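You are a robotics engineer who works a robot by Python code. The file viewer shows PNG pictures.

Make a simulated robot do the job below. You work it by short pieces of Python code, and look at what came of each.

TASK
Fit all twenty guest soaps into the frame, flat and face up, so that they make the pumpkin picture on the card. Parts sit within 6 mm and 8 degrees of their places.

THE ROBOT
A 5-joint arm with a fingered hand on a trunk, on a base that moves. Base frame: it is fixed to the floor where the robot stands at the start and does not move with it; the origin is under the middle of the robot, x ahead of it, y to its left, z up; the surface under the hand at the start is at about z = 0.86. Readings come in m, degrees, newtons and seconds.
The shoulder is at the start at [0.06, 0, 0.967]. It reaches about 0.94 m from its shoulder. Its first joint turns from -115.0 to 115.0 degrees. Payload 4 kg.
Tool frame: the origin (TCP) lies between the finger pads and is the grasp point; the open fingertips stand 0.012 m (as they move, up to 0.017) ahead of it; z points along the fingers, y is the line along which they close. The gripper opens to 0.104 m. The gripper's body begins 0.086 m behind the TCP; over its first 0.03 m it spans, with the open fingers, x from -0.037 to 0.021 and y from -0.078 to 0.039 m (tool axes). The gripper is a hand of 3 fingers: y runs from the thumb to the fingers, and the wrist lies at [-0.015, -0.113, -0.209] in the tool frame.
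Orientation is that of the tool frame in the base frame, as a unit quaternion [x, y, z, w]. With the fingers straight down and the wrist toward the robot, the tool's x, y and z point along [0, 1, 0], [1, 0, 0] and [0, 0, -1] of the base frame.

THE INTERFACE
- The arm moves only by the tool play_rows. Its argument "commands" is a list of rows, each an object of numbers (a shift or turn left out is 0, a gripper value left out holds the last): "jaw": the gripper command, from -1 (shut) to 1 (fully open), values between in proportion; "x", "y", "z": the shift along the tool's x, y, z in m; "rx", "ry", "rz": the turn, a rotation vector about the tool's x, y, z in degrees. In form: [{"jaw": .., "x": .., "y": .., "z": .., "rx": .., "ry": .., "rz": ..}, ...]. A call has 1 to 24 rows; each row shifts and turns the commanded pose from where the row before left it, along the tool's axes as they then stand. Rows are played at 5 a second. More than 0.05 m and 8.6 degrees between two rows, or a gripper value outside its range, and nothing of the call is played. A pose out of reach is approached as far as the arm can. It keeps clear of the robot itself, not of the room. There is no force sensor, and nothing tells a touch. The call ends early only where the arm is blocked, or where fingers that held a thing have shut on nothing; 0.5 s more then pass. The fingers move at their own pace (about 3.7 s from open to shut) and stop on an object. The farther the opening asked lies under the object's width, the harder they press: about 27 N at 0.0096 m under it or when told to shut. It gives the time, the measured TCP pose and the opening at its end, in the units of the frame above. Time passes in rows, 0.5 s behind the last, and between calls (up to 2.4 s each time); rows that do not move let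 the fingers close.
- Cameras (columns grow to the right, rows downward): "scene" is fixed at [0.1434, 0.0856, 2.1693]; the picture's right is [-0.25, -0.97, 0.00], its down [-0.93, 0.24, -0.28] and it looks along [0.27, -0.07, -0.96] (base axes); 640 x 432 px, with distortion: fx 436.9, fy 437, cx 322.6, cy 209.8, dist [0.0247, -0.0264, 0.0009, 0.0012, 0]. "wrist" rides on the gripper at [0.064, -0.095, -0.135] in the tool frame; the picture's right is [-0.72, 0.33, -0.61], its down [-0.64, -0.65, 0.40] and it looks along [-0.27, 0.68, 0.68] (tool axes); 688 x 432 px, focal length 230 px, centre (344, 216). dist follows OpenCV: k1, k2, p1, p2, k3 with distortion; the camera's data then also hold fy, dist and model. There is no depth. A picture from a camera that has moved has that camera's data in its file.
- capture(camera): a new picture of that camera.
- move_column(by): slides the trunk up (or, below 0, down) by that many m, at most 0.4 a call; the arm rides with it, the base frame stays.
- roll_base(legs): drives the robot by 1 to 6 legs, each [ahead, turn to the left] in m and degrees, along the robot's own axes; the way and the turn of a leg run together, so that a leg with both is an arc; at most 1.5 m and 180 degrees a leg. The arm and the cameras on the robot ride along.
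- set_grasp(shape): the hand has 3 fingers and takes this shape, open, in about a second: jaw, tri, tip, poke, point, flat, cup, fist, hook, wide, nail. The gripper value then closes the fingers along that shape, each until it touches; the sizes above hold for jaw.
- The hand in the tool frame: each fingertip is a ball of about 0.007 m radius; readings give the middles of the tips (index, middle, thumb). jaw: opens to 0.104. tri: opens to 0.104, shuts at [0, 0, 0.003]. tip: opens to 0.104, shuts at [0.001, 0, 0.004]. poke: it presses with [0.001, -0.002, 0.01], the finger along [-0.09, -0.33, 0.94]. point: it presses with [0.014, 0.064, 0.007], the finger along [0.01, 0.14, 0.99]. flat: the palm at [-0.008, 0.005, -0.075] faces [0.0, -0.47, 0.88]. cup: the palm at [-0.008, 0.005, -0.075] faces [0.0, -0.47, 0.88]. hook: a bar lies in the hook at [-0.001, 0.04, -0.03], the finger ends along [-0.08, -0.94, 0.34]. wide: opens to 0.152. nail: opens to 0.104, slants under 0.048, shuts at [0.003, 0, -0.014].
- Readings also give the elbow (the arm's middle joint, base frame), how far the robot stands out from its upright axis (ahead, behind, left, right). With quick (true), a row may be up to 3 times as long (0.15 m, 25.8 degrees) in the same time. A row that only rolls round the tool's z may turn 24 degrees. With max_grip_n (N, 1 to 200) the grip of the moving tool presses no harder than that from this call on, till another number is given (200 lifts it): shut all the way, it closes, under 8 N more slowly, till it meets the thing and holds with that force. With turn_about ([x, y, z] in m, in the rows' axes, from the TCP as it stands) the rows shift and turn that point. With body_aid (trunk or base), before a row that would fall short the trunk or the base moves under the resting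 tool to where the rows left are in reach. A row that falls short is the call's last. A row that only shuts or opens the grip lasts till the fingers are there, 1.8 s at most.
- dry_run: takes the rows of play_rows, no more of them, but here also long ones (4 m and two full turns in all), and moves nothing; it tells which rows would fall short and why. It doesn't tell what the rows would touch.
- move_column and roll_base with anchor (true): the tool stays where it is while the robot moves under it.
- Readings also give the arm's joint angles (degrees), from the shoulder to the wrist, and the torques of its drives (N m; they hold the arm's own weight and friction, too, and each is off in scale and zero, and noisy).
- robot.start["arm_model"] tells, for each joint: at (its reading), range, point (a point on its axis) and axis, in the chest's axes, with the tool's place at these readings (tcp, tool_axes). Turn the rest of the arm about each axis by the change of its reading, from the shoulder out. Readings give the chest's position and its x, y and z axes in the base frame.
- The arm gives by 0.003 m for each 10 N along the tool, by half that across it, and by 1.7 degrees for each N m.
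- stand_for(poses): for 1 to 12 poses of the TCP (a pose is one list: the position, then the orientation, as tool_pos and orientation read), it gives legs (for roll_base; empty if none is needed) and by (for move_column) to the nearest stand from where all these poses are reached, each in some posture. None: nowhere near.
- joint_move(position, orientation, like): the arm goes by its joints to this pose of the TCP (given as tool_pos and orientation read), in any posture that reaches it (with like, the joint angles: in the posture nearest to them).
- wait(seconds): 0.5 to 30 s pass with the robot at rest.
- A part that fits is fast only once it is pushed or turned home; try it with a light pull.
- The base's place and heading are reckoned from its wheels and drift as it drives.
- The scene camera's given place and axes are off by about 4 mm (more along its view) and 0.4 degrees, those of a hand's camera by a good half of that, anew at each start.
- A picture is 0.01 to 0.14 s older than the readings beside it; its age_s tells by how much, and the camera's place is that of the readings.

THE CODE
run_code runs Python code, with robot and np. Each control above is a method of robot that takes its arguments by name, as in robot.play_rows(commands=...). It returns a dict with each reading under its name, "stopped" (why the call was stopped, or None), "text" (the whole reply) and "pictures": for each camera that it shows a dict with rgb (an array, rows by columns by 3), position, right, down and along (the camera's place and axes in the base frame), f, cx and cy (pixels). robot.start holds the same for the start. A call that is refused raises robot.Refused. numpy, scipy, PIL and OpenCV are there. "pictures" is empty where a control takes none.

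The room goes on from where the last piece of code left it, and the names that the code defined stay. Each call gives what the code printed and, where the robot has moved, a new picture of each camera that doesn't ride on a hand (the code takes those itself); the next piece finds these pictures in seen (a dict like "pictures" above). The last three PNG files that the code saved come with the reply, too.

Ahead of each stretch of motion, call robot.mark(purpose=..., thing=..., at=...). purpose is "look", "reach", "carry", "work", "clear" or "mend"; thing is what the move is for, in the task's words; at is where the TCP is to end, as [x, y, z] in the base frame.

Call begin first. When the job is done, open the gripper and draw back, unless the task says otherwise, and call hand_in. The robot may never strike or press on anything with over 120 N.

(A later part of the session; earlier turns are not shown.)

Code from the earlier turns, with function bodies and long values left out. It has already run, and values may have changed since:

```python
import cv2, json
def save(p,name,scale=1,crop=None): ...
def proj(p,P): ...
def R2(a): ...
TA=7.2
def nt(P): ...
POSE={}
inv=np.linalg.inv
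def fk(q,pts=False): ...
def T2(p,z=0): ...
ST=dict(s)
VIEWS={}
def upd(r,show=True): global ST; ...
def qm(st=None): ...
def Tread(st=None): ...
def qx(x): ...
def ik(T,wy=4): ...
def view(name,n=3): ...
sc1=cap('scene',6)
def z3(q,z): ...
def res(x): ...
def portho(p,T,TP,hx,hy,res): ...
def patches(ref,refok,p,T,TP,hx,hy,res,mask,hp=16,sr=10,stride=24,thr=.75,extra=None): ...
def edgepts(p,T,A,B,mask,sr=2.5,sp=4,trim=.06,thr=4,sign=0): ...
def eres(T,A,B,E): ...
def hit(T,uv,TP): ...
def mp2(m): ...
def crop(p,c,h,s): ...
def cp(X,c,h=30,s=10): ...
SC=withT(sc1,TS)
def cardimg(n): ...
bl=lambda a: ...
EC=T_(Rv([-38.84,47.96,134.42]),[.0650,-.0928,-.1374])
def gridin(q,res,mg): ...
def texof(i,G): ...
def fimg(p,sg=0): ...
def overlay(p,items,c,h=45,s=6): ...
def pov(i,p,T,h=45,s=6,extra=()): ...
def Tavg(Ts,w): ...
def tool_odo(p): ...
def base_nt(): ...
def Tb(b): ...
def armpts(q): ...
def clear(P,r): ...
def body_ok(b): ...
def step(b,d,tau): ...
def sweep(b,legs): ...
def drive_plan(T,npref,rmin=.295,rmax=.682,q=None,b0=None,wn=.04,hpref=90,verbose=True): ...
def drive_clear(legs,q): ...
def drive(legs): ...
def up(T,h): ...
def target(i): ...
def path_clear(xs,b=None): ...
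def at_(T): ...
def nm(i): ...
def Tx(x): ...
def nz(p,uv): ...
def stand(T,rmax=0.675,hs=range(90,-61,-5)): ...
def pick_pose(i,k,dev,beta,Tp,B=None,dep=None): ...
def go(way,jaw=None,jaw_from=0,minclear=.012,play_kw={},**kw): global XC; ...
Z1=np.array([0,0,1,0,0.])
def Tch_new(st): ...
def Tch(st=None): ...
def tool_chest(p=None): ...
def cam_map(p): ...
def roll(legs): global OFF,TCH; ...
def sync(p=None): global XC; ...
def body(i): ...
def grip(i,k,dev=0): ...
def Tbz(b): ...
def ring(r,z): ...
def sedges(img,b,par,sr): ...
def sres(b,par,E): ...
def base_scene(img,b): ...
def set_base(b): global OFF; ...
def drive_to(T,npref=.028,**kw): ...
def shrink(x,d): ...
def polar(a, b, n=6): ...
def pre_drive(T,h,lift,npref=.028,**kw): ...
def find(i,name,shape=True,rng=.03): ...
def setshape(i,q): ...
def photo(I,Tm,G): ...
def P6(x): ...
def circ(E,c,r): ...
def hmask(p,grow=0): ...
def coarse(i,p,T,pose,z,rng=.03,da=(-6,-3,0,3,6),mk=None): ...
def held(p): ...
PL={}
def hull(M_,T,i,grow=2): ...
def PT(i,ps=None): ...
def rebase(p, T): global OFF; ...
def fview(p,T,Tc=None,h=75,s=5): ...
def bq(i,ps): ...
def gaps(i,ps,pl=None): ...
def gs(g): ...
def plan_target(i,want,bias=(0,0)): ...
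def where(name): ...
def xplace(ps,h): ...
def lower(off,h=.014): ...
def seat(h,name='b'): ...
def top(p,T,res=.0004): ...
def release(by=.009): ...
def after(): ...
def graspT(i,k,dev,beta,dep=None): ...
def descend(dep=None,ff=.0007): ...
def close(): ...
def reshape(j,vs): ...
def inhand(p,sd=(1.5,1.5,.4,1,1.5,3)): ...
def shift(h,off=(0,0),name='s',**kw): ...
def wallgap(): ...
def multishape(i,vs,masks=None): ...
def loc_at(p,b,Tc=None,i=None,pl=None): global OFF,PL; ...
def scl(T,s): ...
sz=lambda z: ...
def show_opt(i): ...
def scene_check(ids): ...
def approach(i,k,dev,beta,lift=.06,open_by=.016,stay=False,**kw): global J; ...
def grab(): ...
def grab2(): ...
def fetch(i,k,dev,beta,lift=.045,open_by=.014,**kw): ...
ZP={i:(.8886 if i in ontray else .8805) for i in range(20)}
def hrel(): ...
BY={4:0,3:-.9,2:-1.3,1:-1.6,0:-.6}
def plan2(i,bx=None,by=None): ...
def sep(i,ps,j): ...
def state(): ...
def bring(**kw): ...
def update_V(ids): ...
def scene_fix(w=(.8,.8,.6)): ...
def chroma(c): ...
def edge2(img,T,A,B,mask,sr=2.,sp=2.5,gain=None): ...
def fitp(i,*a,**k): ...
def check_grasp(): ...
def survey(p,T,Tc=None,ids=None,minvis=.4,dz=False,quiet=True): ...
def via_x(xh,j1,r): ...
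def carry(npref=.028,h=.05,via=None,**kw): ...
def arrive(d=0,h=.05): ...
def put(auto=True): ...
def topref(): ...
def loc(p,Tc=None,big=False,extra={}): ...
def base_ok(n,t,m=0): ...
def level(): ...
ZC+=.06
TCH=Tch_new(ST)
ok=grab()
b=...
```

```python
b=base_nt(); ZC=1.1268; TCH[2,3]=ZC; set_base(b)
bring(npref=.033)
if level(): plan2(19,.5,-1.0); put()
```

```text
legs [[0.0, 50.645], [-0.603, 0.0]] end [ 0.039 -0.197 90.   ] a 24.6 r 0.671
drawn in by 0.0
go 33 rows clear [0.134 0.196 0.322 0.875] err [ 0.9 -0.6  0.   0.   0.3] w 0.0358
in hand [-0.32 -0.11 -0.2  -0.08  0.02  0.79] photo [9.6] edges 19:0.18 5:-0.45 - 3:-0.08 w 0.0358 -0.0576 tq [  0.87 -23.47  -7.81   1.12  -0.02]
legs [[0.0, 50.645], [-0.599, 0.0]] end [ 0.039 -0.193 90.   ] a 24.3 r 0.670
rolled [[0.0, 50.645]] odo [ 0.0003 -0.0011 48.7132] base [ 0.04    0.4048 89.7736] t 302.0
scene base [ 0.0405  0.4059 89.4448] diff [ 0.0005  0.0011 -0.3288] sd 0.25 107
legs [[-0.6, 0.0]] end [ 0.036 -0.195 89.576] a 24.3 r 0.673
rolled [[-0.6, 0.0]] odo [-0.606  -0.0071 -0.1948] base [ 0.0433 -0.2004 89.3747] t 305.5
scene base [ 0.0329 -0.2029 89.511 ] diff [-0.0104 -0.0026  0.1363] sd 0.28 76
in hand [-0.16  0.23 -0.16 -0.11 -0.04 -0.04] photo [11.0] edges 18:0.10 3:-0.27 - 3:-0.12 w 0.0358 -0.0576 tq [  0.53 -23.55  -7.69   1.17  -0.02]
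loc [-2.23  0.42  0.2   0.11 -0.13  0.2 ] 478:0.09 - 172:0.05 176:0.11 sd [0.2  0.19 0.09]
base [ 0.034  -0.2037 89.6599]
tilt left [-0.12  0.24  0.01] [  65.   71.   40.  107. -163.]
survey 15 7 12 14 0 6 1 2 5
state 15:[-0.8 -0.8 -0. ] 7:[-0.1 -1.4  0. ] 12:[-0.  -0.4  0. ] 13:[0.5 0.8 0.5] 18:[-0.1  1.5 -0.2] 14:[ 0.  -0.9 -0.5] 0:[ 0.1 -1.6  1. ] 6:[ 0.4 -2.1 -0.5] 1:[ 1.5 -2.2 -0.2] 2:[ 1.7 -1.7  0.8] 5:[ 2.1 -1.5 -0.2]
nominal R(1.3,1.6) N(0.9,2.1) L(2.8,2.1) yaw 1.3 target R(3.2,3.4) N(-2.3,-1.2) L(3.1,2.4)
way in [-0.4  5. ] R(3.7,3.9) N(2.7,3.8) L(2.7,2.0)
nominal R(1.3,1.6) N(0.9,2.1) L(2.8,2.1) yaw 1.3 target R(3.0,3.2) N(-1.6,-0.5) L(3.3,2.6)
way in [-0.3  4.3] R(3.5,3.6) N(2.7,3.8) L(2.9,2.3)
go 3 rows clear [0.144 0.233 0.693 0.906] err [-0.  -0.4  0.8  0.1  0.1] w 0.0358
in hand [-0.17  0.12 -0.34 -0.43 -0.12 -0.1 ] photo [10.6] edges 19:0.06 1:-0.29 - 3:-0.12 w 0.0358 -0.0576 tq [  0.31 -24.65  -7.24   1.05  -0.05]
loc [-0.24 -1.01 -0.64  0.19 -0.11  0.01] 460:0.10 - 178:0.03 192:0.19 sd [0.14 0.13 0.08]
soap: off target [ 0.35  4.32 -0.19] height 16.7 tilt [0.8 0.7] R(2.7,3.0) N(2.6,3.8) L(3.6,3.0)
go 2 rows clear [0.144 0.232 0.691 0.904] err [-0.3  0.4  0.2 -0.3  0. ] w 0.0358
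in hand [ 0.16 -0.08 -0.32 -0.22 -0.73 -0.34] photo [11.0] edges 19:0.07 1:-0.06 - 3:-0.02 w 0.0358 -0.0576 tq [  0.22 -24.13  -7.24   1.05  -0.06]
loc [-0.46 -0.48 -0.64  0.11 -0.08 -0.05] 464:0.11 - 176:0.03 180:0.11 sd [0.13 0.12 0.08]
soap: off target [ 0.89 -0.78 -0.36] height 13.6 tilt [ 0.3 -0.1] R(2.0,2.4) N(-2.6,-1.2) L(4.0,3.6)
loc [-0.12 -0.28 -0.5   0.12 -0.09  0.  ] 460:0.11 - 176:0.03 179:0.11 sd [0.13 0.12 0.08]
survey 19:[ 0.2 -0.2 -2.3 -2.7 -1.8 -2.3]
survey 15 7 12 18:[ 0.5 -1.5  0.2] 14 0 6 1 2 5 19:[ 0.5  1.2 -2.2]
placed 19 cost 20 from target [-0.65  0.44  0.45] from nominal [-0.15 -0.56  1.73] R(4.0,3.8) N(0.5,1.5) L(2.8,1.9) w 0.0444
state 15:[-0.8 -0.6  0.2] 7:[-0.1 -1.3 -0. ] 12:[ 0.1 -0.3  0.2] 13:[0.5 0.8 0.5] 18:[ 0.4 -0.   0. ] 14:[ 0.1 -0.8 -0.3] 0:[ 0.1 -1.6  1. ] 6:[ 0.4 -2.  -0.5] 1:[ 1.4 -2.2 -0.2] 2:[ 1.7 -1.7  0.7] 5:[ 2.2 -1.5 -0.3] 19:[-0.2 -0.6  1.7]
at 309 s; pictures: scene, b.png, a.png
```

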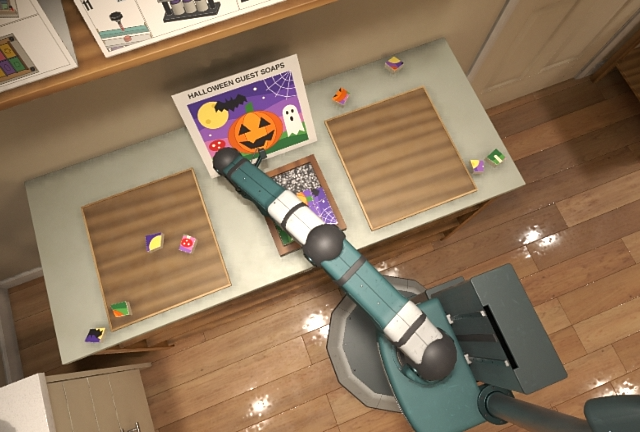

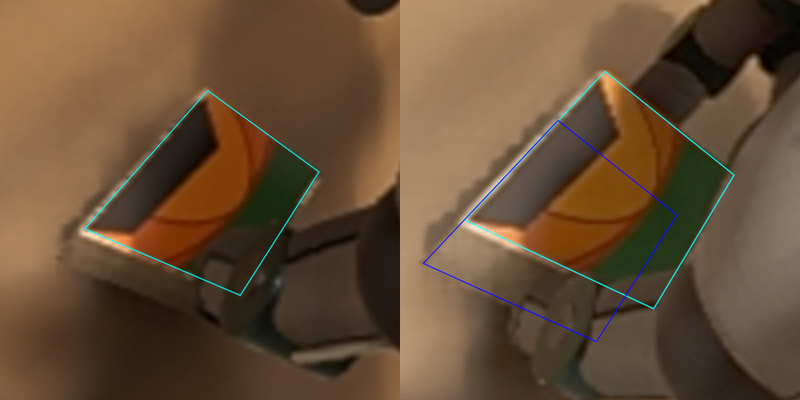

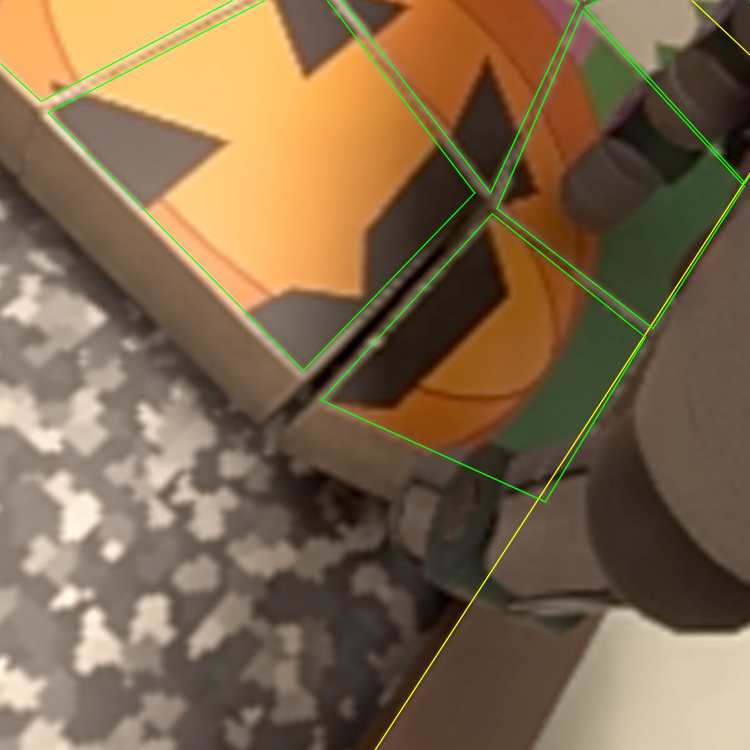

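```python
update_V(list(PL)); scene_check([j for j in range(20) if j not in PL])
for j in (8,11,10,9): show_opt(j)
def trial(i,k,dev,beta,npref=.033):
    G,w=graspT(i,k,dev,beta); Tg=T2(POSE[i],ZP[i])@G; print('--',i,k,dev,beta)
    try:
        legs,b=drive_plan(Tg,npref,wn=.015); x=ik(inv(Tb(b))@Tg)[0]; print(qx(x+.06*Z1).round(0),path_clear([x,x+.06*Z1],b))
        legs,b=drive_plan(target(i)@G,npref,wn=.015,b0=b); x=ik(inv(Tb(b))@target(i)@G)[0]; print(qx(x+.05*Z1).round(0),path_clear([x,x+.05*Z1],b))
    except Exception as e: print(e)
for dev,beta in ((-3,-22),(-3,-24),(-3,-27)): trial(8,1,dev,beta)
```

```text
inset 1.02
scene change {3: 3, 4: 2, 8: 2, 9: 2, 10: 1, 11: 2, 16: 1, 17: 2}
8 (3, 1) c11.8 k1 dev-5 b-22 w0.042 wedge12 | n0.03 t-0.17 h50 a63 r0.67 - | n0.03 t0.20 h45 a-19 r0.67 F
11 (2, 1) c9.1 k1 dev0 b-14 w0.041 wedge5 | n0.03 t-0.53 h15 a18 r0.67 - | n0.04 t0.13 h60 a-17 r0.67 F
10 (1, 1) c8.4 k3 dev5 b-20 w0.042 wedge2 | n0.04 t-0.48 h10 a-1 r0.67 - | n0.04 t0.12 h85 a-20 r0.47 -
10 (1, 1) c15.2 k0 dev5 b36 w0.042 wedge6 | n0.04 t-0.24 h25 a-21 r0.67 - | n0.03 t0.32 h65 a-40 r0.50 -
9 (0, 1) c4.3 k3 dev5 b-8 w0.042 wedge5 | n0.03 t0.23 h90 a47 r0.64 F | n0.03 t0.02 h90 a-16 r0.47 -
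9 (0, 1) c4.6 k1 dev-5 b8 w0.042 wedge5 | n0.03 t-0.02 h90 a58 r0.61 - | n0.03 t-0.06 h80 a-5 r0.67 F
-- 8 1 -3 -22
legs [[0.025, -25.0], [0.0, -34.619]] end [ 0.039 -0.18  30.   ] a 65.2 r 0.681
[-35.  69.  37.  32. -34.] [0.4251 0.4861 0.1861 0.8764]
legs [[0.0, 60.0], [0.35, 0.0], [0.0, -25.0]] end [ 0.039  0.17  65.   ] a -17.3 r 0.682
limit [ 82.3  68.9  36.7 116.6 146.1]
-- 8 1 -3 -24
legs [[0.012, 0.0], [0.0, -29.619]] end [ 0.034 -0.192 60.   ] a 63.3 r 0.680
[ -3.  69.  38.  30. -37.] [0.4257 0.4861 0.1855 0.8764]
legs [[0.0, 30.0], [0.387, 0.0], [0.0, -45.0]] end [ 0.034  0.196 45.   ] a -19.2 r 0.678
limit [ 64.2  67.7  39.5 116.  143.5]
-- 8 1 -3 -27
legs [[0.036, 0.0]] end [ 0.034 -0.168 89.619] a 60.6 r 0.661
[ 29.  63.  49.  23. -40.] [0.4267 0.4861 0.1846 0.8763]
legs [[0.393, 0.0], [0.0, -54.619]] end [ 0.037  0.225 35.   ] a -21.9 r 0.682
limit [ 56.9  69.4  36.9 118.4 139.7]
at 309 s; pictures: none, as the robot has not moved
```

```python
robot.mark(purpose='clear',thing=nm(19),at=[float(v) for v in np.array(ST['tool_pos'])+[0,0,.045]])
z0=Tread()[2,3]-fk(qm())[2,3]
r=upd(robot.move_column(by=.045)); ZC+=.045; b=base_nt(); TCH=Tch_new(ST); set_base(b); print(z0,ST['chest position'],Tread()[2,3]-fk(qm())[2,3],ZC)
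p=view('u19'); T=loc(p); rebase(p,T); survey(p,T); state(); sync(p); save(top(p,T),'c.png')
approach(8,1,-3,-24.5,lift=.003,open_by=.014,npref=.034); ok=grab(); print(ok)
```

```text
1.126066664571375 [0.0577, -0.1943, 1.1711] 1.1706060142315857 1.1718
loc [ 0.04 -0.26 -0.24  0.13 -0.14 -0.01] 458:0.08 - 180:0.03 185:0.11 sd [0.21 0.22 0.11]
survey 15 7 12 18 14 0 6 1 2 5 19
state 15:[-0.8 -0.7  0. ] 7:[-0.1 -1.2 -0.3] 12:[-0.  -0.4  0.2] 13:[0.5 0.8 0.5] 18:[ 0.3 -0.1  0. ] 14:[ 0.  -0.9 -0.6] 0:[ 0.1 -1.6  1.2] 6:[ 0.4 -2.  -0.5] 1:[ 1.5 -2.2 -0.3] 2:[ 1.8 -1.7  0.8] 5:[ 2.1 -1.5 -0.3] 19:[-0.3 -0.3  0.8]
legs [[0.01, -20.0]] end [ 0.036 -0.194 69.609] a 62.8 r 0.681
drawn in by 0.0
go 21 rows clear [0.169 0.239 0.104 0.941] err [-3.4  1.6  2.7  0.3 -0.2] w 0.0543
legs [[0.01, -20.0]] end [ 0.036 -0.194 69.609] a 62.8 r 0.681
rolled [[0.01, -20.0]] odo [  0.0104  -0.0009 -19.7962] base [ 0.035  -0.1933 69.1196] t 316.0
scene base [ 0.0353 -0.1931 69.026 ] diff [ 0.0003  0.0002 -0.0935] sd 0.26 92
lean -24.531945200813112 offset [ 0.0036  0.0054 -0.066  -0.1562 -0.4867]
find 8 cost 15.3 vis 1.00 [ 0.    -0.006  0.   ] [ 0.6759  0.8873 -0.9468 -1.44  ] photo [4.3] edges 15:0.04 12:0.00 16:0.04 15:0.04 sd [0.46 0.56 0.41 0.72] [-0.7 -0.3 -0.8 -0.1  0.3  0.8  1.  -2.3]
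lean -24.9 w 0.0398 [-0.0008  0.0039 -0.0676 -0.3237 -0.9044] [  6.  78.  38.  21. -38.]
go 5 rows clear [0.422 0.483 0.19  0.875] err [-0.  -1.5  1.7  0.1  0. ] w 0.0543
torques [  1.35 -25.99  -8.5   -0.49  -0.08] [ -0.04 -25.89  -8.39  -0.38  -0.03]
at grasp cost 21.6 [0.001 0.001 0.   ] [-0.37 -0.71 -0.45  0.47] photo [8.2] edges 15:-0.12 6:0.18 13:-0.17 12:0.01 
 tool off (along, across, up) mm [-0.8 -0.7 -0.1] rot [ 0.1 -0.   0.3]
shape 8 [-0.1  0.  -0.4 -0.1  0.2  0.3  0.1 -0. ] photo [4.2, 8.0] edges 15:0.09 12:-0.05 16:0.04 15:-0.02 15:-0.07 5:0.13 13:-0.09 12:0.02 [-0.2 -0.1  0.  -0.4 -0.1 -0.  -0.3 -0.4]
held cost 25.1 [-0.002  0.     0.   ] [-0.05  0.45  0.01  0.17  0.08 -0.66] photo [9.0] edges 11:-0.03 4:0.03 4:-0.13 5:0.07 sd [0.2  0.24 0.19 0.23 0.23 0.28] 
 tip depth [3.8 4.2] from faces [4.7 5.8] width 0.0354 0.0398
True
at 319 s; pictures: scene, c.png, a.png
```

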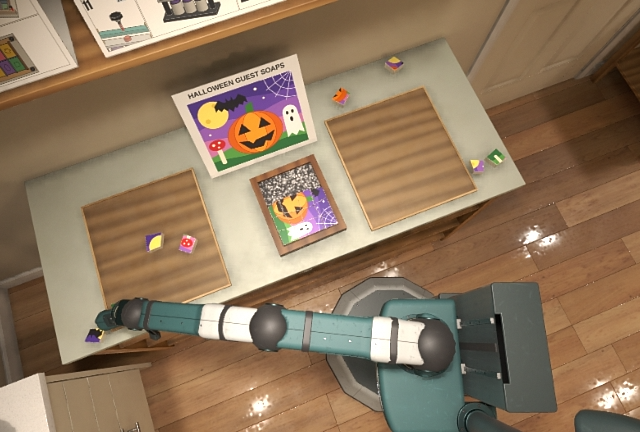

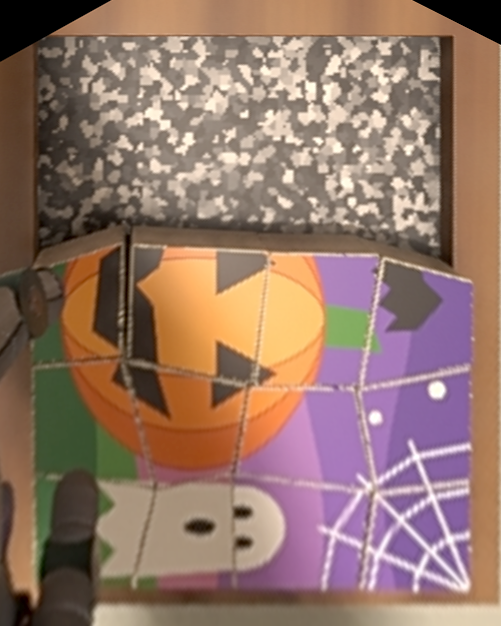

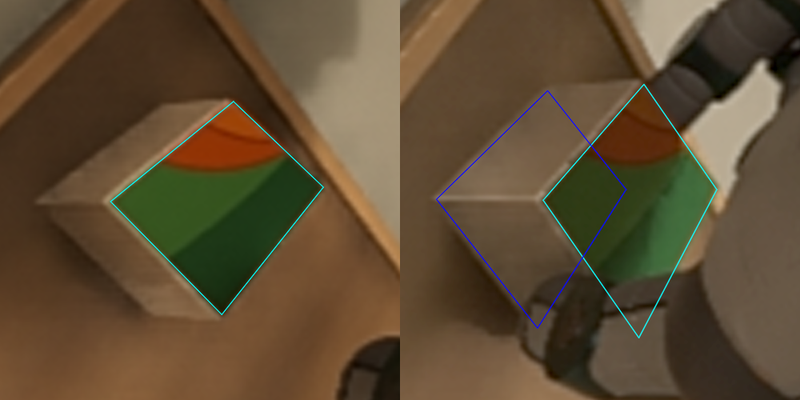

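```python
b=base_nt(); ZC=1.1712; TCH[2,3]=ZC; set_base(b)
BX={3:-.4,2:-.7,1:-.9,0:-.3}; BY[1]=-2.0
bring(npref=.034,h=.045)
```

```text
legs [[0.0, 20.937], [0.367, 0.0], [0.0, -35.0]] end [ 0.035  0.174 55.   ] a -17.7 r 0.682
drawn in by 0.0
go 37 rows clear [0.049 0.14  0.19  0.876] err [-0.5 -1.  -0.3 -0.1 -0.2] w 0.0354
in hand [ 0.22 -0.17  0.29 -0.33  0.28  0.47] photo [7.9] edges 6:-0.11 6:-0.20 4:-0.27 5:-0.13 w 0.0354 -0.0581 tq [  0.11 -24.04  -7.63   1.18  -0.14]
legs [[0.0, 20.937], [0.369, 0.0], [0.0, -35.0]] end [ 0.035  0.176 55.   ] a -17.9 r 0.681
rolled [[0.0, 20.937]] odo [-0.0004 -0.0012 20.5927] base [ 0.0363 -0.194  90.3769] t 329.4
scene base [ 0.0349 -0.193  90.3055] diff [-0.0014  0.001  -0.0713] sd 0.31 73
legs [[0.367, -2.0], [0.0, -28.334]] end [ 0.039  0.173 60.   ] a -17.9 r 0.682
rolled [[0.367, -2.0], [0.0, -28.334]] odo [  0.3696  -0.0065 -29.3385] base [ 0.0398  0.1764 59.9688] t 333.6
scene base [ 0.0414  0.1764 59.9483] diff [ 0.0016  0.     -0.0205] sd 0.35 60
in hand [ 0.31 -0.13  0.06 -0.1   0.03  0.23] photo [4.7] edges 5:-0.02 1:-0.24 - 4:-0.06 w 0.0354 -0.0581 tq [  0.57 -23.99  -7.38   1.09  -0.07]
loc [-0.36 -1.31 -0.68  0.22 -0.12 -0.04] 418:0.08 - 204:0.05 119:0.14 sd [0.1  0.13 0.11]
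base [ 0.0409  0.176  59.9118]
tilt left [ 0.05 -0.23 -0.02] [ 78.  78.  35. 111. 142.]
survey 15 7 12 13:[-0.1 -0.9  0.7] 18 14 0 6 1 2 5 19
state 15:[-0.8 -0.9  0.3] 7:[-0.  -1.6 -0.1] 12:[-0.1 -0.4 -0.5] 13:[ 0.5 -0.1  1.2] 18:[-0.  -0.4 -0.2] 14:[-0.  -1.  -0.3] 0:[ 0.  -1.8  1.1] 6:[ 0.4 -2.3 -0.5] 1:[ 1.5 -2.2  0. ] 2:[ 1.8 -1.9  0.8] 5:[ 2.  -1.6 -0.1] 19:[-0.4 -0.6  0.6]
nominal N(1.0,1.7) L(2.6,2.5) yaw 0.8 target N(-0.6,0.5) L(2.2,2.1)
way in [-1.   3.2] N(2.8,3.9) L(1.2,1.1)
at 334 s; pictures: scene, b.png, a.png
```

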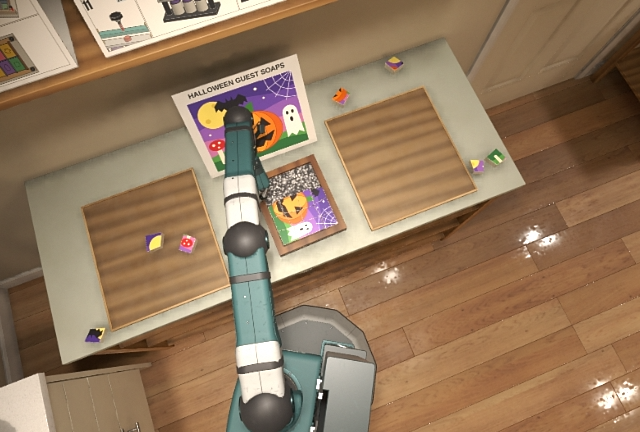

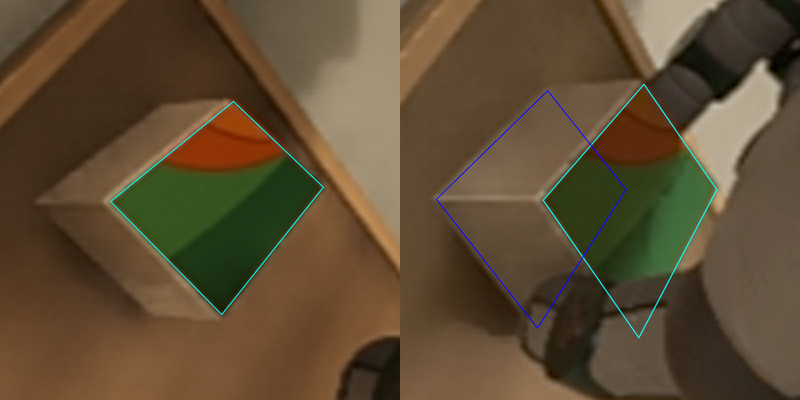

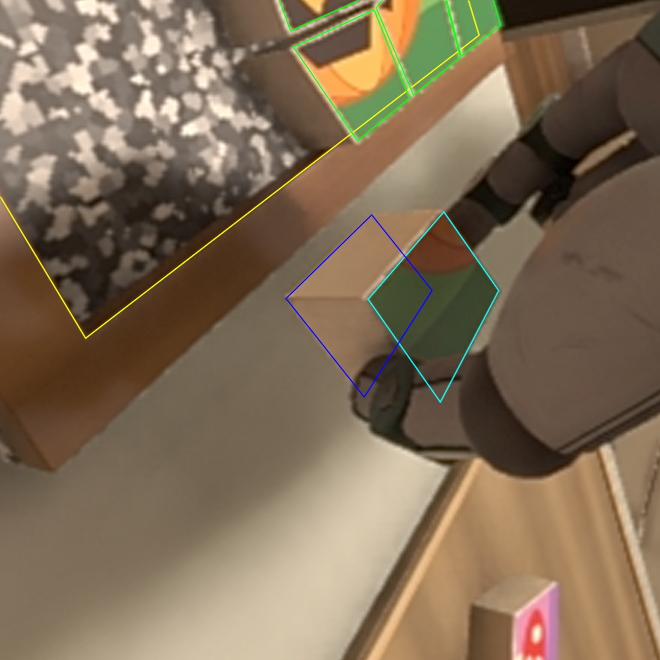

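```python
plan2(8,-.6,-1.9); J['off']=np.array([-.8,4.5]); put()
update_V(list(PL))
for dev,beta in ((0,-15),(0,-18),(-3,-18),(-3,-21)): trial(11,1,dev,beta)
```

```text
nominal N(1.0,1.7) L(2.6,2.5) yaw 0.8 target N(-0.5,0.6) L(2.0,1.9)
way in [-1.   3.1] N(2.8,3.9) L(1.1,0.9)
go 5 rows clear [0.069 0.149 0.537 0.906] err [-1.  -0.2 -0.8 -0.1 -0.2] w 0.0354
in hand [ 0.27 -0.04  0.05 -0.15  0.07  0.23] photo [4.7] edges 6:0.01 - - 5:0.01 w 0.0354 -0.0581 tq [  0.16 -23.88  -7.65   1.12  -0.01]
loc [-0.35  0.21 -0.74  0.15  0.07 -0.01] 406:0.10 - 194:0.06 153:0.25 sd [0.09 0.1  0.1 ]
soap: off target [-0.32  3.69 -0.05] height 15.6 tilt [ 1.1 -0.3] N(3.1,4.3) L(1.7,1.6)
go 1 rows clear [0.071 0.165 0.536 0.903] err [ 0.7  0.4 -0.   0.3  0.1] w 0.0354
in hand [ 0.29 -0.07  0.13 -0.22 -0.05  0.21] photo [4.6] edges 8:0.01 2:-0.06 - 5:-0.07 w 0.0354 -0.0581 tq [ -0.08 -24.98  -7.24   1.04  -0.03]
loc [ 0.33 -0.91 -1.18  0.14 -0.03 -0.04] 396:0.10 - 188:0.06 157:0.28 sd [0.09 0.09 0.1 ]
soap: off target [-0.08  0.18 -0.13] height 13.7 tilt [ 1.  -0.2] N(-0.3,0.9) L(1.9,1.9)
loc [-0.6  -0.37 -0.99  0.16  0.05  0.01] 374:0.12 - 186:0.06 154:0.29 sd [0.09 0.1  0.11]
survey 8:[-0.2  0.6  0.8  0.1 -0.5  0.5]
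survey 15 7 12 13 18 14 0 6 1 2 5 19 8:[-0.2  0.6  0.5]
placed 8 cost 29 from target [-0.32  0.79  0.37] from nominal [-0.92 -1.11  1.17] N(0.3,1.2) L(1.9,1.5) w 0.044
state 15:[-0.9 -1.3  0.3] 7:[-0.1 -1.9 -0. ] 12:[-0.2 -0.7 -0.8] 13:[ 0.3 -0.2  1.1] 18:[-0.2 -0.2 -0.2] 14:[-0.3 -1.1 -0.5] 0:[-0.2 -2.1  0.8] 6:[ 0.3 -2.4 -0.7] 1:[ 1.4 -2.3 -0.3] 2:[ 1.6 -1.9  0.8] 5:[ 1.9 -1.7 -0.1] 19:[-0.3 -0.4  0.6] 8:[-0.9 -1.1  1.2]
inset 1.04
-- 11 1 0 -15
legs [[0.0, 30.13], [-0.722, 0.0], [0.0, -45.0]] end [ 0.04  -0.545 45.   ] a 17.3 r 0.679
[ 28.  72.  39.  30. -24.] [0.0663 0.0438 1.0982 0.8683]
legs [[0.0, 45.0], [0.679, 0.0], [0.0, -25.0]] end [ 0.04   0.134 65.   ] a -17.5 r 0.678
[ 82.  70.  40. 109. 156.] [0.0861 0.1731 0.5771 0.8894]
-- 11 1 0 -18
legs [[0.0, 30.13], [-0.687, 0.0], [0.0, -25.0]] end [ 0.04 -0.51 65.  ] a 14.0 r 0.679
[ 51.  72.  39.  28. -28.] [0.0633 0.0448 1.0923 0.8682]
legs [[0.0, 25.0], [0.679, 0.0], [0.0, -40.0]] end [ 0.04   0.168 50.   ] a -20.8 r 0.678
[ 71.  71.  40. 110. 152.] [0.0833 0.1728 0.5507 0.8894]
-- 11 1 -3 -18
legs [[0.0, 30.13], [-0.649, 0.0], [0.0, -15.0]] end [ 0.04  -0.473 75.   ] a 11.0 r 0.680
[ 64.  72.  38.  29. -28.] [0.0641 0.0431 1.086  0.8682]
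legs [[0.0, 15.0], [0.677, 0.0], [0.0, -50.0]] end [ 0.04   0.204 40.   ] a -23.8 r 0.681
[ 64.  72.  37. 111. 152.] [0.088  0.1755 0.5224 0.8894]
-- 11 1 -3 -21
legs [[0.0, 30.13], [-0.605, 0.0], [0.0, -5.0]] end [ 0.04  -0.429 85.   ] a 7.8 r 0.678
[ 77.  72.  40.  27. -33.] [0.0611 0.044  1.0804 0.8682]
no stand
at 337 s; pictures: scene, a.png
```

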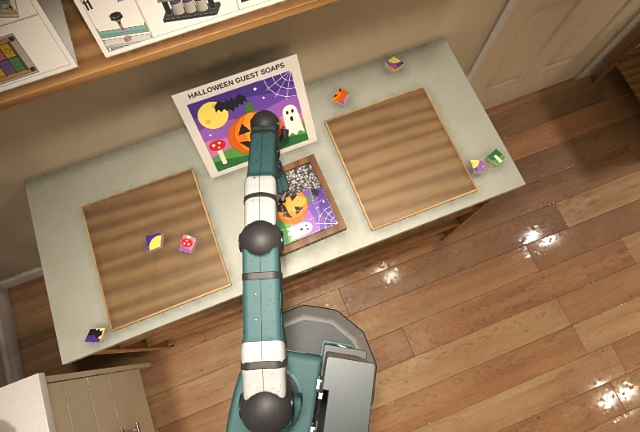

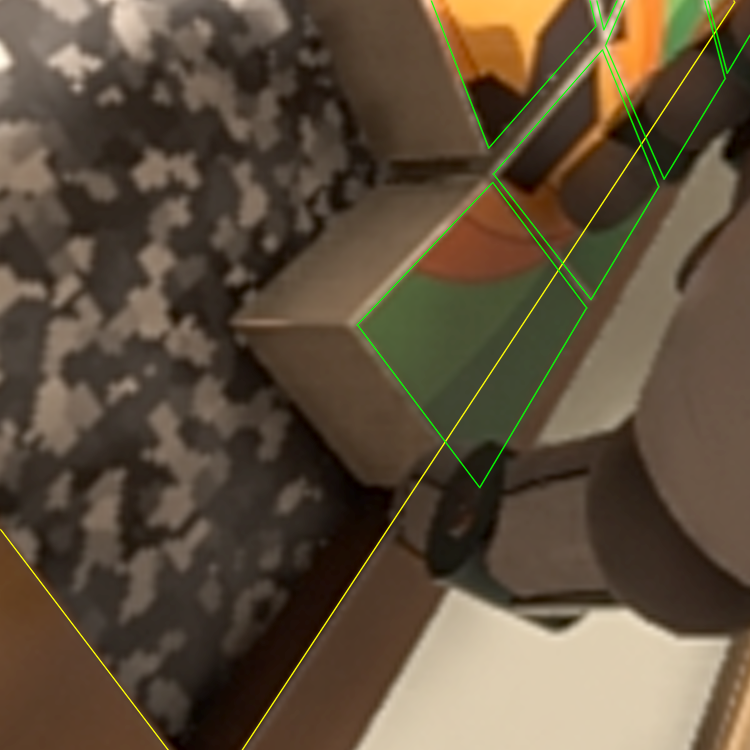

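```python
_dp=drive_plan
NMAX=.04
def base_ok(n,t,m=0): return t<=0.48 and n<=NMAX
def drive_plan(T,npref,**k):
    global NMAX
    b0=k.get('b0'); NMAX=max(.038,(base_nt() if b0 is None else b0)[0]+.0008); return _dp(T,npref,**k)
ok=fetch(11,1,0,-16,npref=.027,wn=.008); print(ok)
```

```text
legs [[0.0, 30.13], [-0.713, 0.0], [0.0, -35.0]] end [ 0.04  -0.537 55.   ] a 16.2 r 0.681
drawn in by 0.1
go 32 rows clear [0.041 0.129 0.382 0.903] err [-1.3 -0.2  1.  -0.2  0.2] w 0.0529
legs [[0.0, 30.13], [-0.713, 0.0], [0.0, -35.0]] end [ 0.04  -0.537 55.   ] a 16.2 r 0.681
rolled [[0.0, 30.13]] odo [-0.0007 -0.0002 29.0577] base [ 0.0401  0.1756 89.9442] t 346.5
scene base [ 0.0413  0.1764 89.8448] diff [ 0.0012  0.0008 -0.0994] sd 0.26 113
legs [[-0.698, -2.0], [0.0, -52.885]] end [ 0.027 -0.521 35.   ] a 16.2 r 0.679
rolled [[-0.698, -2.0], [0.0, -52.885]] odo [ -0.707    0.0094 -52.3382] base [ 0.0299 -0.5308 35.7146] t 352.8
scene base [ 0.0299 -0.5274 35.9366] diff [0.     0.0034 0.222 ] sd 0.26 141
lean -15.634976679880793 offset [ 0.209   0.1759 -0.066   0.2952  0.6809]
go 8 rows clear [0.066 0.044 1.097 0.923] err [-1.2  1.2 -0.4  0.4 -0.1] w 0.053
find 11 cost 20.9 vis 1.00 [-0.001  0.     0.   ] [ 0.2205 -0.2079  0.4742 -0.0399] photo [6.0] edges 17:-0.00 15:0.01 10:-0.00 16:-0.00 sd [0.5  0.11 0.26 0.61] [ 0.   1.2 -0.5  0.3 -0.3  0.4  0.3  0.1]
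lean -16.5 w 0.0411 [-0.     -0.0008 -0.0538 -0.7477 -1.2268] [ 19.  78.  37.  25. -26.]
go 4 rows clear [0.065 0.046 1.096 0.868] err [ 0.7 -3.1  1.6 -0.4  0.3] w 0.053
torques [  0.31 -25.2   -8.98  -0.34  -0.01] [  0.14 -26.29  -8.27  -0.5   -0.02]
at grasp cost 21.6 [ 0.    -0.001  0.   ] [ 0.17 -0.13 -0.04  0.28] photo [8.9] edges 19:0.02 14:-0.05 - 9:-0.06 
 tool off (along, across, up) mm [ 1.3 -2.2  0.8] rot [-0.4 -0.1 -0.4]
shape 11 [ 0.1 -0.  -0.1 -0.2  0.1  0.   0.  -0.3] photo [6.0, 8.9] edges 17:0.01 15:0.02 10:-0.02 16:0.01 19:0.02 14:-0.03 - 9:-0.00 [-0.3  0.2  0.  -0.1 -0.1  0.   0.  -0.1]
held cost 24.3 [0. 0. 0.] [-0.39  0.51 -0.04 -0.06 -0.11  0.29] photo [9.4] edges 19:0.05 8:-0.05 - 6:-0.03 sd [0.17 0.16 0.19 0.19 0.22 0.17] 
 tip depth [3.1 2.6] from faces [5.8 4.3] width 0.0358 0.0411
True
at 358 s; pictures: scene, a.png
```

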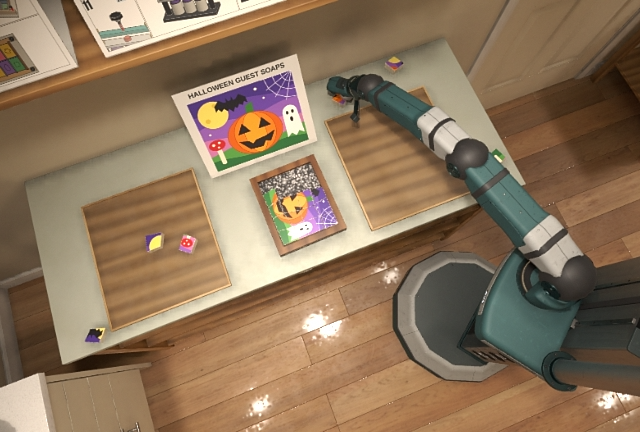

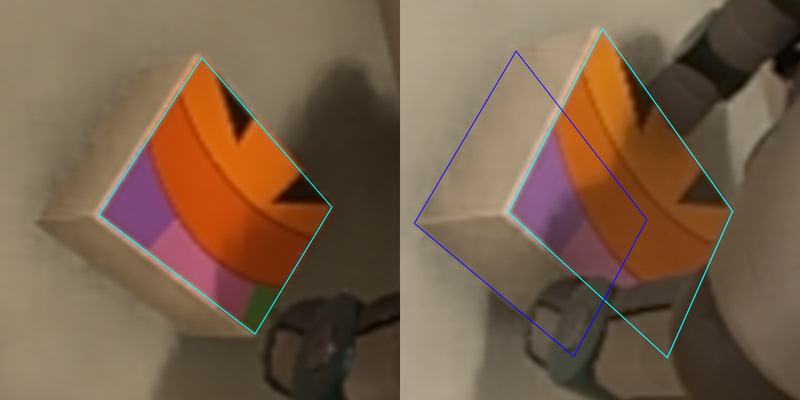

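```python
bring(npref=.03,h=.045,via=(54,.665))
if level(): put()
```

```text
legs [[0.0, 54.152], [0.684, 0.0], [0.0, -40.0]] end [ 0.03   0.156 50.   ] a -19.0 r 0.680
drive clear [0.0752 0.1532 0.2507]
go 33 rows clear [0.066 0.044 1.098 0.869] err [ 1.2 -1.4 -0.1  0.  -0.1] w 0.0354
in hand [ 0.41 -0.07 -0.28  0.14 -0.24 -1.47] photo [11.1] edges 19:0.02 9:0.15 - 5:0.04 w 0.0354 -0.0596 tq [  0.2  -23.73  -7.51   1.15  -0.1 ]
legs [[0.0, 54.152], [0.678, 0.0], [0.0, -40.0]] end [ 0.03   0.149 50.   ] a -18.3 r 0.679
rolled [[0.0, 54.152]] odo [-0.0004  0.0004 52.0975] base [ 0.0293 -0.528  89.7687] t 367.9
scene base [ 0.0301 -0.5271 89.7863] diff [0.0008 0.0009 0.0176] sd 0.25 136
legs [[0.674, 0.0], [0.0, -34.779]] end [ 0.033  0.147 55.   ] a -18.3 r 0.680
rolled [[0.674, 0.0], [0.0, -34.779]] odo [  0.667    0.0011 -33.6687] base [ 0.0314  0.1397 54.9321] t 373.8
scene base [ 0.0324  0.1369 55.246 ] diff [ 0.001  -0.0029  0.3139] sd 0.35 64
go 6 rows clear [0.071 0.152 0.573 0.934] err [-0.   0.  -0.6  0.2 -0. ] w 0.0357
in hand [-0.78  0.16  0.15 -0.04  0.09  0.85] photo [12.5] edges 19:0.01 8:-0.42 - 5:0.01 w 0.0357 -0.0596 tq [  0.16 -24.93  -7.23   0.98  -0.02]
loc [ 0.04  0.74 -0.31  0.   -0.08  0.16] 362:0.10 - 150:0.03 133:0.10 sd [0.19 0.17 0.15]
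base [ 0.0319  0.1363 55.2842]
tilt left [-0.66  1.97  0.12] [ 72.  75.  39. 106. 157.]
survey 15 7 12 14 0 6 1 2
state 15:[-1.  -1.   0.1] 7:[-0.1 -1.8 -0.1] 12:[ 0.  -0.6 -1.1] 13:[ 0.3 -0.2  1.1] 18:[-0.2 -0.2 -0.2] 14:[-0.5 -0.8 -1.2] 0:[-0.2 -1.9  0.6] 6:[ 0.3 -2.4 -0.5] 1:[ 1.4 -2.4 -0.6] 2:[ 1.6 -1.9  0.7] 5:[ 1.9 -1.7 -0.1] 19:[-0.3 -0.4  0.6] 8:[-0.9 -1.1  1.2]
nominal N(1.5,1.5) L(1.3,1.5) yaw 0.3 target N(1.2,1.0) L(1.3,2.3)
way in [2.6 1.6] N(2.9,2.8) L(3.7,4.7)
go 3 rows clear [0.094 0.17  0.579 0.905] err [-0.   0.6  1.6 -0.3  0.1] w 0.0357
in hand [-0.88  0.12  0.06  0.15  0.5   0.79] photo [12.2] edges 19:-0.01 4:-0.09 - 5:0.07 w 0.0357 -0.0596 tq [  0.78 -24.9   -7.38   1.02  -0.07]
loc [-0.38  0.05 -0.52 -0.01 -0.1   0.02] 314:0.11 - 154:0.03 140:0.12 sd [0.14 0.14 0.13]
soap: off target [2.04 0.89 0.01] height 16.5 tilt [-1.4  0.1] N(2.1,2.0) L(3.3,4.3)
go 1 rows clear [0.094 0.173 0.58  0.903] err [ 0.2  0.3 -0.6  0.3 -0. ] w 0.0357
in hand [-0.83  0.16  0.06  0.16  0.41  0.77] photo [12.4] edges 19:-0.03 5:-0.08 - 5:0.03 w 0.0357 -0.0596 tq [  0.61 -24.83  -7.38   1.1   -0.08]
loc [ 0.65  0.08 -0.24 -0.03 -0.2  -0.  ] 310:0.12 - 154:0.03 143:0.14 sd [0.13 0.14 0.13]
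soap: off target [-0.1   0.82  0.11] height 12.8 tilt [-1.4  0.6] N(2.0,1.8) L(1.2,2.1)
loc [-1.26 -0.09 -0.34 -0.   -0.12 -0.  ] 282:0.11 - 158:0.04 143:0.12 sd [0.13 0.13 0.13]
survey 11:[-0.3  0.   0.1  0.5 -0.  -0.2]
survey 15 7 12 14 0 6 1 2 5 11:[-0.6 -0.3  0. ]
placed 11 cost 34 from target [-0.74  0.49  0.13] from nominal [-1.44 -1.51  0.39] N(1.8,1.4) L(0.6,1.5) w 0.0462
state 15:[-1. -1. -0.] 7:[-0.2 -1.9  0. ] 12:[ 0.2 -0.3 -1.3] 13:[ 0.3 -0.2  1.1] 18:[-0.2 -0.2 -0.2] 14:[-0.5 -0.7 -1.6] 0:[-0.1 -1.8  0.6] 6:[ 0.3 -2.5 -0.6] 1:[ 1.4 -2.5 -0.6] 2:[ 1.5 -1.9  0.8] 5:[ 1.9 -1.8 -0.3] 19:[-0.3 -0.4  0.6] 8:[-0.9 -1.1  1.2] 11:[-1.4 -1.5  0.4]
at 378 s; pictures: scene, b.png, a.png
```

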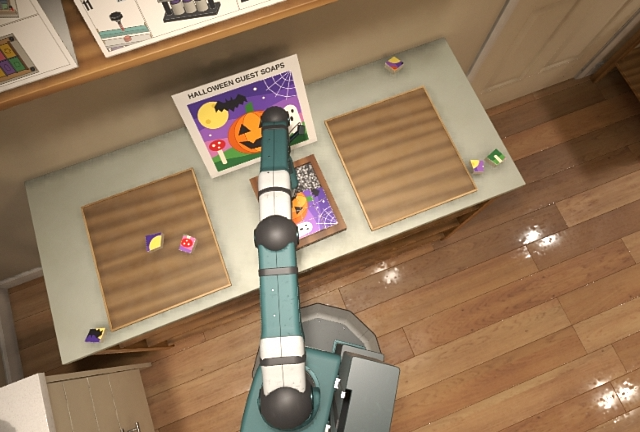

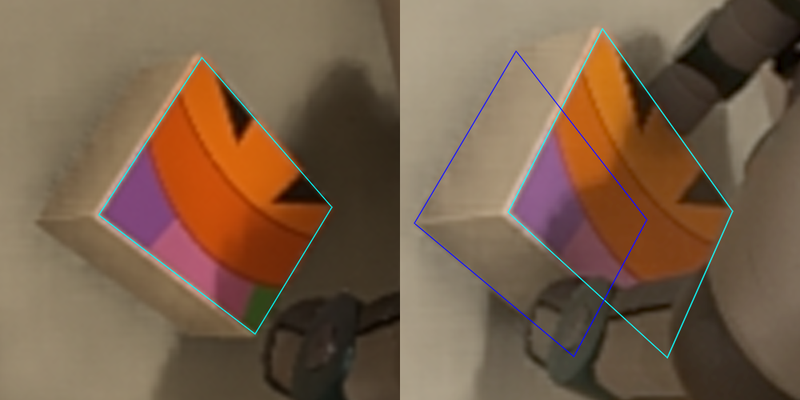

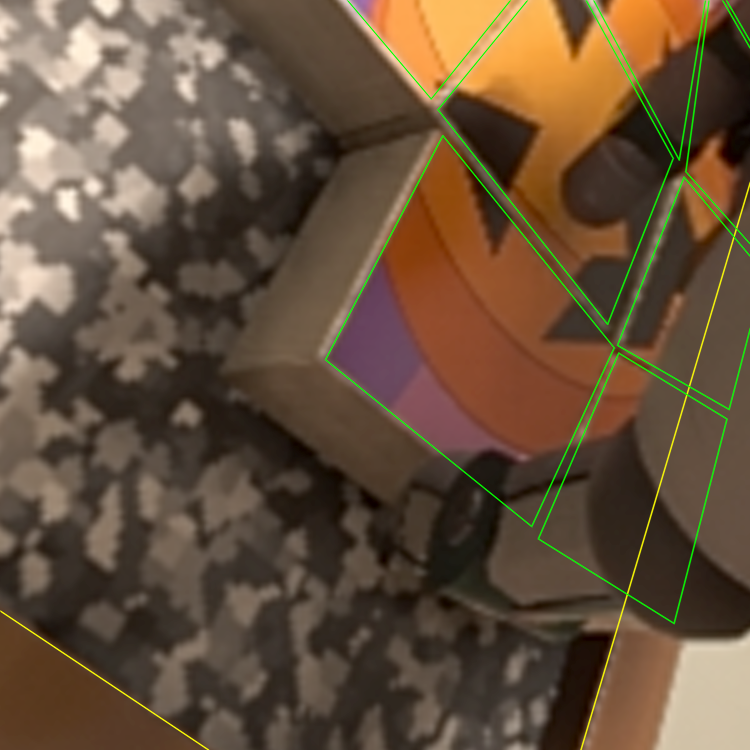

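```python
update_V(list(PL)); scene_check([j for j in range(20) if j not in PL]); print(nt(POSE[10]))
ims=[]
for n,b in (('h11',[.0299,-.528,35.85]),):
    p=VIEWS[n]; T=Tb(np.array(b))@fk(qm(p['st']))@EC
    im,_=portho(p,T,T2(np.r_[R2(TA)@[.88,-.3],TA],.8565),.1,.25,.0005); ims.append(im)
X,Y=np.meshgrid(.98-.0005*np.arange(401),-.15-.0005*np.arange(1001),indexing='ij'); uv=proj(SC,z3(np.stack([X,Y],-1)@R2(TA).T,.8565)).astype(np.float32); ims.append(cv2.remap(sc1['rgb'],uv[...,0],uv[...,1],cv2.INTER_CUBIC))
for im in ims: im[90,::8]=(0,255,255)
save(np.uint8(255*(np.vstack(ims)/255)**.6),'a.png')
for dev,beta in ((0,-16),(0,-19),(3,-20),(0,-22)): trial(10,3,dev,beta)
```

```text
inset 1.05
scene change {3: 1, 4: 2, 9: 1, 10: 1, 16: 0, 17: 2}
[ 0.896 -0.48 ]
-- 10 3 0 -16
no stand
-- 10 3 0 -19
no stand
-- 10 3 3 -20
legs [[0.0, 34.704], [-0.576, 0.0], [0.0, -75.0]] end [ 0.032 -0.44  15.   ] a -3.5 r 0.680
[ 18.  73.  38.  28. -31.] [ 0.2505 -0.0127  1.1891  0.8682]
legs [[0.0, 75.0], [0.598, 0.0], [0.0, -10.0]] end [ 0.032  0.159 80.   ] a -23.0 r 0.479
[103.  37. 106.  -4. -31.] [0.0965 0.2775 0.5473 0.8894]
-- 10 3 0 -22
no stand
at 378 s; pictures: a.png
```

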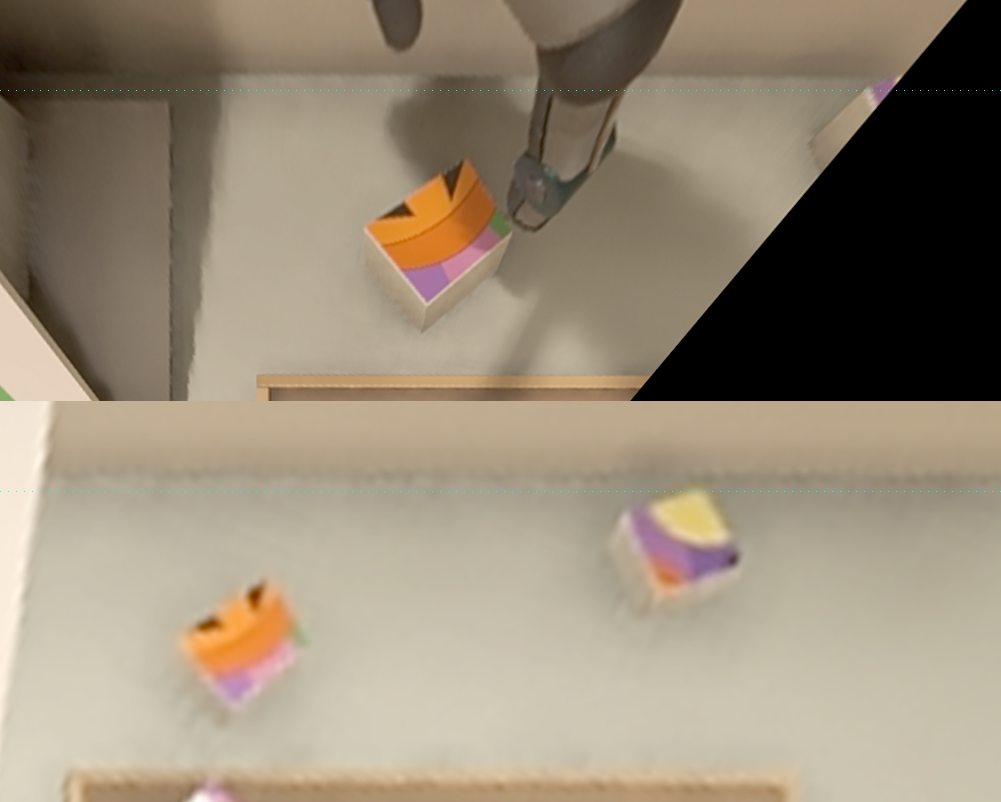

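```python
for dev,beta in ((3,36),(3,39),(5,35),(5,37),(0,41)): trial(10,0,dev,beta,.03)
print(grip(10,0))
```

```text
-- 10 0 3 36
legs [[0.0, 34.704], [-0.333, 0.0], [0.0, -80.0]] end [ 0.032 -0.197 10.   ] a -22.6 r 0.682
[33. 78. 34. 18. 50.] [0.2482 0.0131 0.9516 0.8682]
legs [[0.0, 80.0], [0.552, 0.0], [0.0, -30.0]] end [ 0.032  0.355 60.   ] a -42.1 r 0.514
[102.  47.  97. -13.  50.] [0.1252 0.3222 0.3577 0.8894]
-- 10 0 3 39
legs [[0.0, 34.704], [-0.387, 0.0], [0.0, -50.0]] end [ 0.032 -0.251 40.   ] a -20.7 r 0.679
[61. 78. 36. 14. 53.] [0.2523 0.0131 0.9778 0.8682]
legs [[0.0, 50.0], [0.577, 0.0], [0.0, -25.0]] end [ 0.032  0.326 65.   ] a -40.2 r 0.495
[105.  45. 101. -18.  53.] [0.1252 0.3223 0.3846 0.8894]
-- 10 0 5 35
legs [[0.0, 34.704], [-0.363, 0.0], [0.0, -70.0]] end [ 0.032 -0.227 20.   ] a -21.3 r 0.680
[41. 77. 36. 18. 49.] [0.2494 0.012  0.9715 0.8682]
legs [[0.0, 70.0], [0.563, 0.0], [0.0, -25.0]] end [ 0.032  0.336 65.   ] a -40.8 r 0.510
[106.  46.  98. -13.  49.] [0.124  0.321  0.3743 0.8894]
-- 10 0 5 37
legs [[0.0, 34.704], [-0.399, 0.0], [0.0, -50.0]] end [ 0.032 -0.263 40.   ] a -19.9 r 0.680
[60. 78. 36. 16. 51.] [0.2523 0.012  0.9893 0.8682]
legs [[0.0, 50.0], [0.578, 0.0], [0.0, -25.0]] end [ 0.032  0.315 65.   ] a -39.5 r 0.492
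[104.  45. 102. -17.  51.] [0.124  0.321  0.3955 0.8894]
-- 10 0 0 41
legs [[0.0, 34.704], [-0.355, 0.0], [0.0, -55.0]] end [ 0.032 -0.219 35.   ] a -22.5 r 0.681
[58. 79. 34. 14. 55.] [0.2505 0.0147 0.95   0.8681]
legs [[0.0, 55.0], [0.572, 0.0], [0.0, -30.0]] end [ 0.032  0.353 60.   ] a -42.0 r 0.501
[102.  47.  99. -19.  55.] [0.127  0.3241 0.3604 0.8893]
(array([-0.0003, -0.0005]), np.float64(5.2205631958329155), np.float64(0.04196217067199377), np.float64(6.234305290750591))
at 378 s; pictures: none, as the robot has not moved
```

```python
sync(J['last'][0]); approach(10,0,3,37.5,lift=.04,open_by=.012,npref=.03); save(J['f']['p'],'b.png',1.2)
```

```text
legs [[0.0, 34.704], [-0.366, 0.0], [0.0, -60.0]] end [ 0.032 -0.23  30.   ] a -21.6 r 0.681
drawn in by 0.24
go 23 rows clear [0.043 0.165 0.562 0.903] err [-0.6  0.6 -1.8  0.2 -0.3] w 0.0518
legs [[0.0, 34.704], [-0.366, 0.0], [0.0, -60.0]] end [ 0.032 -0.23  30.   ] a -21.6 r 0.681
rolled [[0.0, 34.704]] odo [-0.0005 -0.0006 33.153 ] base [ 0.0319  0.1353 89.6096] t 385.6
scene base [ 0.0325  0.1372 89.2967] diff [ 0.0006  0.0018 -0.313 ] sd 0.28 88
legs [[-0.371, 2.0], [0.0, -56.422]] end [ 0.035 -0.234 35.   ] a -21.6 r 0.680
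rolled [[-0.371, 2.0], [0.0, -56.422]] odo [ -0.3774  -0.0073 -53.5105] base [ 0.0361 -0.2407 34.0384] t 390.6
scene base [ 0.0337 -0.2389 34.1745] diff [-0.0024  0.0018  0.1361] sd 0.26 93
lean 38.036935427042295 offset [ 0.1123 -0.2155 -0.0631 -0.3187  0.722 ]
go 8 rows clear [0.211 0.013 0.971 0.923] err [-1.8  0.  -1.6  0.2 -0. ] w 0.0518
find 10 cost 34.6 vis 0.33 [ 0.004 -0.003 -6.   ] [-4.1069 -0.3896  5.7926  0.0816] photo [5.9] edges 11:0.01 - - 11:0.01 sd [0.39 0.42 0.73 0.77] [0.3 0.7 0.1 0.  0.  0.  0.  0.1]
at 393 s; pictures: scene, a.png, b.png
```

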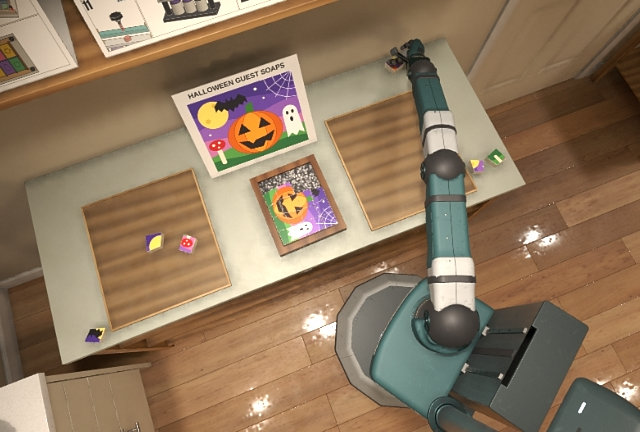

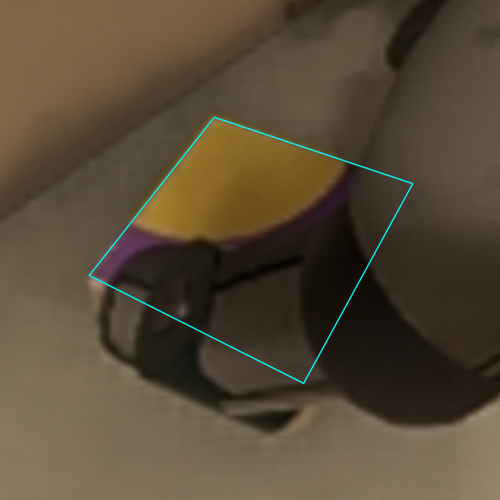

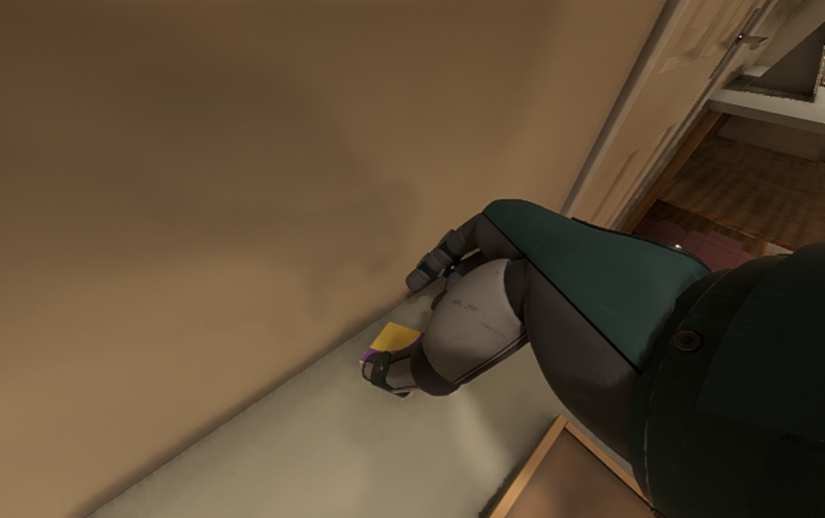

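```python
ok=descend(ff=.0004); print(ok)
if ok and -1.5<J['g']['e'][2]<1.2: print(grab2())
```

```text
lean 38.3 w 0.0423 [-0.0003 -0.0027 -0.0533 -0.4319  0.318 ] [56. 86. 29. 13. 53.]
go 4 rows clear [0.254 0.014 0.971 0.868] err [ 0.5 -0.2 -0.1 -0.1 -0.3] w 0.0518
torques [  0.8  -26.4   -8.72  -0.55  -0.04] [  0.62 -26.77  -8.55  -0.67  -0.08]
at grasp cost 9.5 [-0.001  0.     0.   ] [ 0.21 -0.41  0.33  0.21] photo [5.3] edges 8:-0.08 - 12:0.13 18:-0.13 
 tool off (along, across, up) mm [0.3 1.4 0.1] rot [-0.1 -0.3 -0.1]
True
shape 10 [-0.  -0.1 -0.2  0.2 -0.1 -0.1 -0.   0.2] photo [5.9, 4.9] edges 11:0.03 - - 11:0.01 8:-0.03 - 12:0.02 18:0.00 [0.2 0.2 0.1 0.  0.2 0.  0.2 0.1]
held cost 9.1 [-0.001  0.     0.   ] [ 0.32 -0.26 -0.    0.02 -0.04  1.03] photo [4.7] edges 4:-0.05 - 8:-0.00 18:-0.01 sd [0.12 0.1  0.19 0.26 0.25 0.28] 
 tip depth [4.2 3.9] from faces [4.  4.6] width 0.039 0.0423
True
at 395 s; pictures: scene, a.png
```

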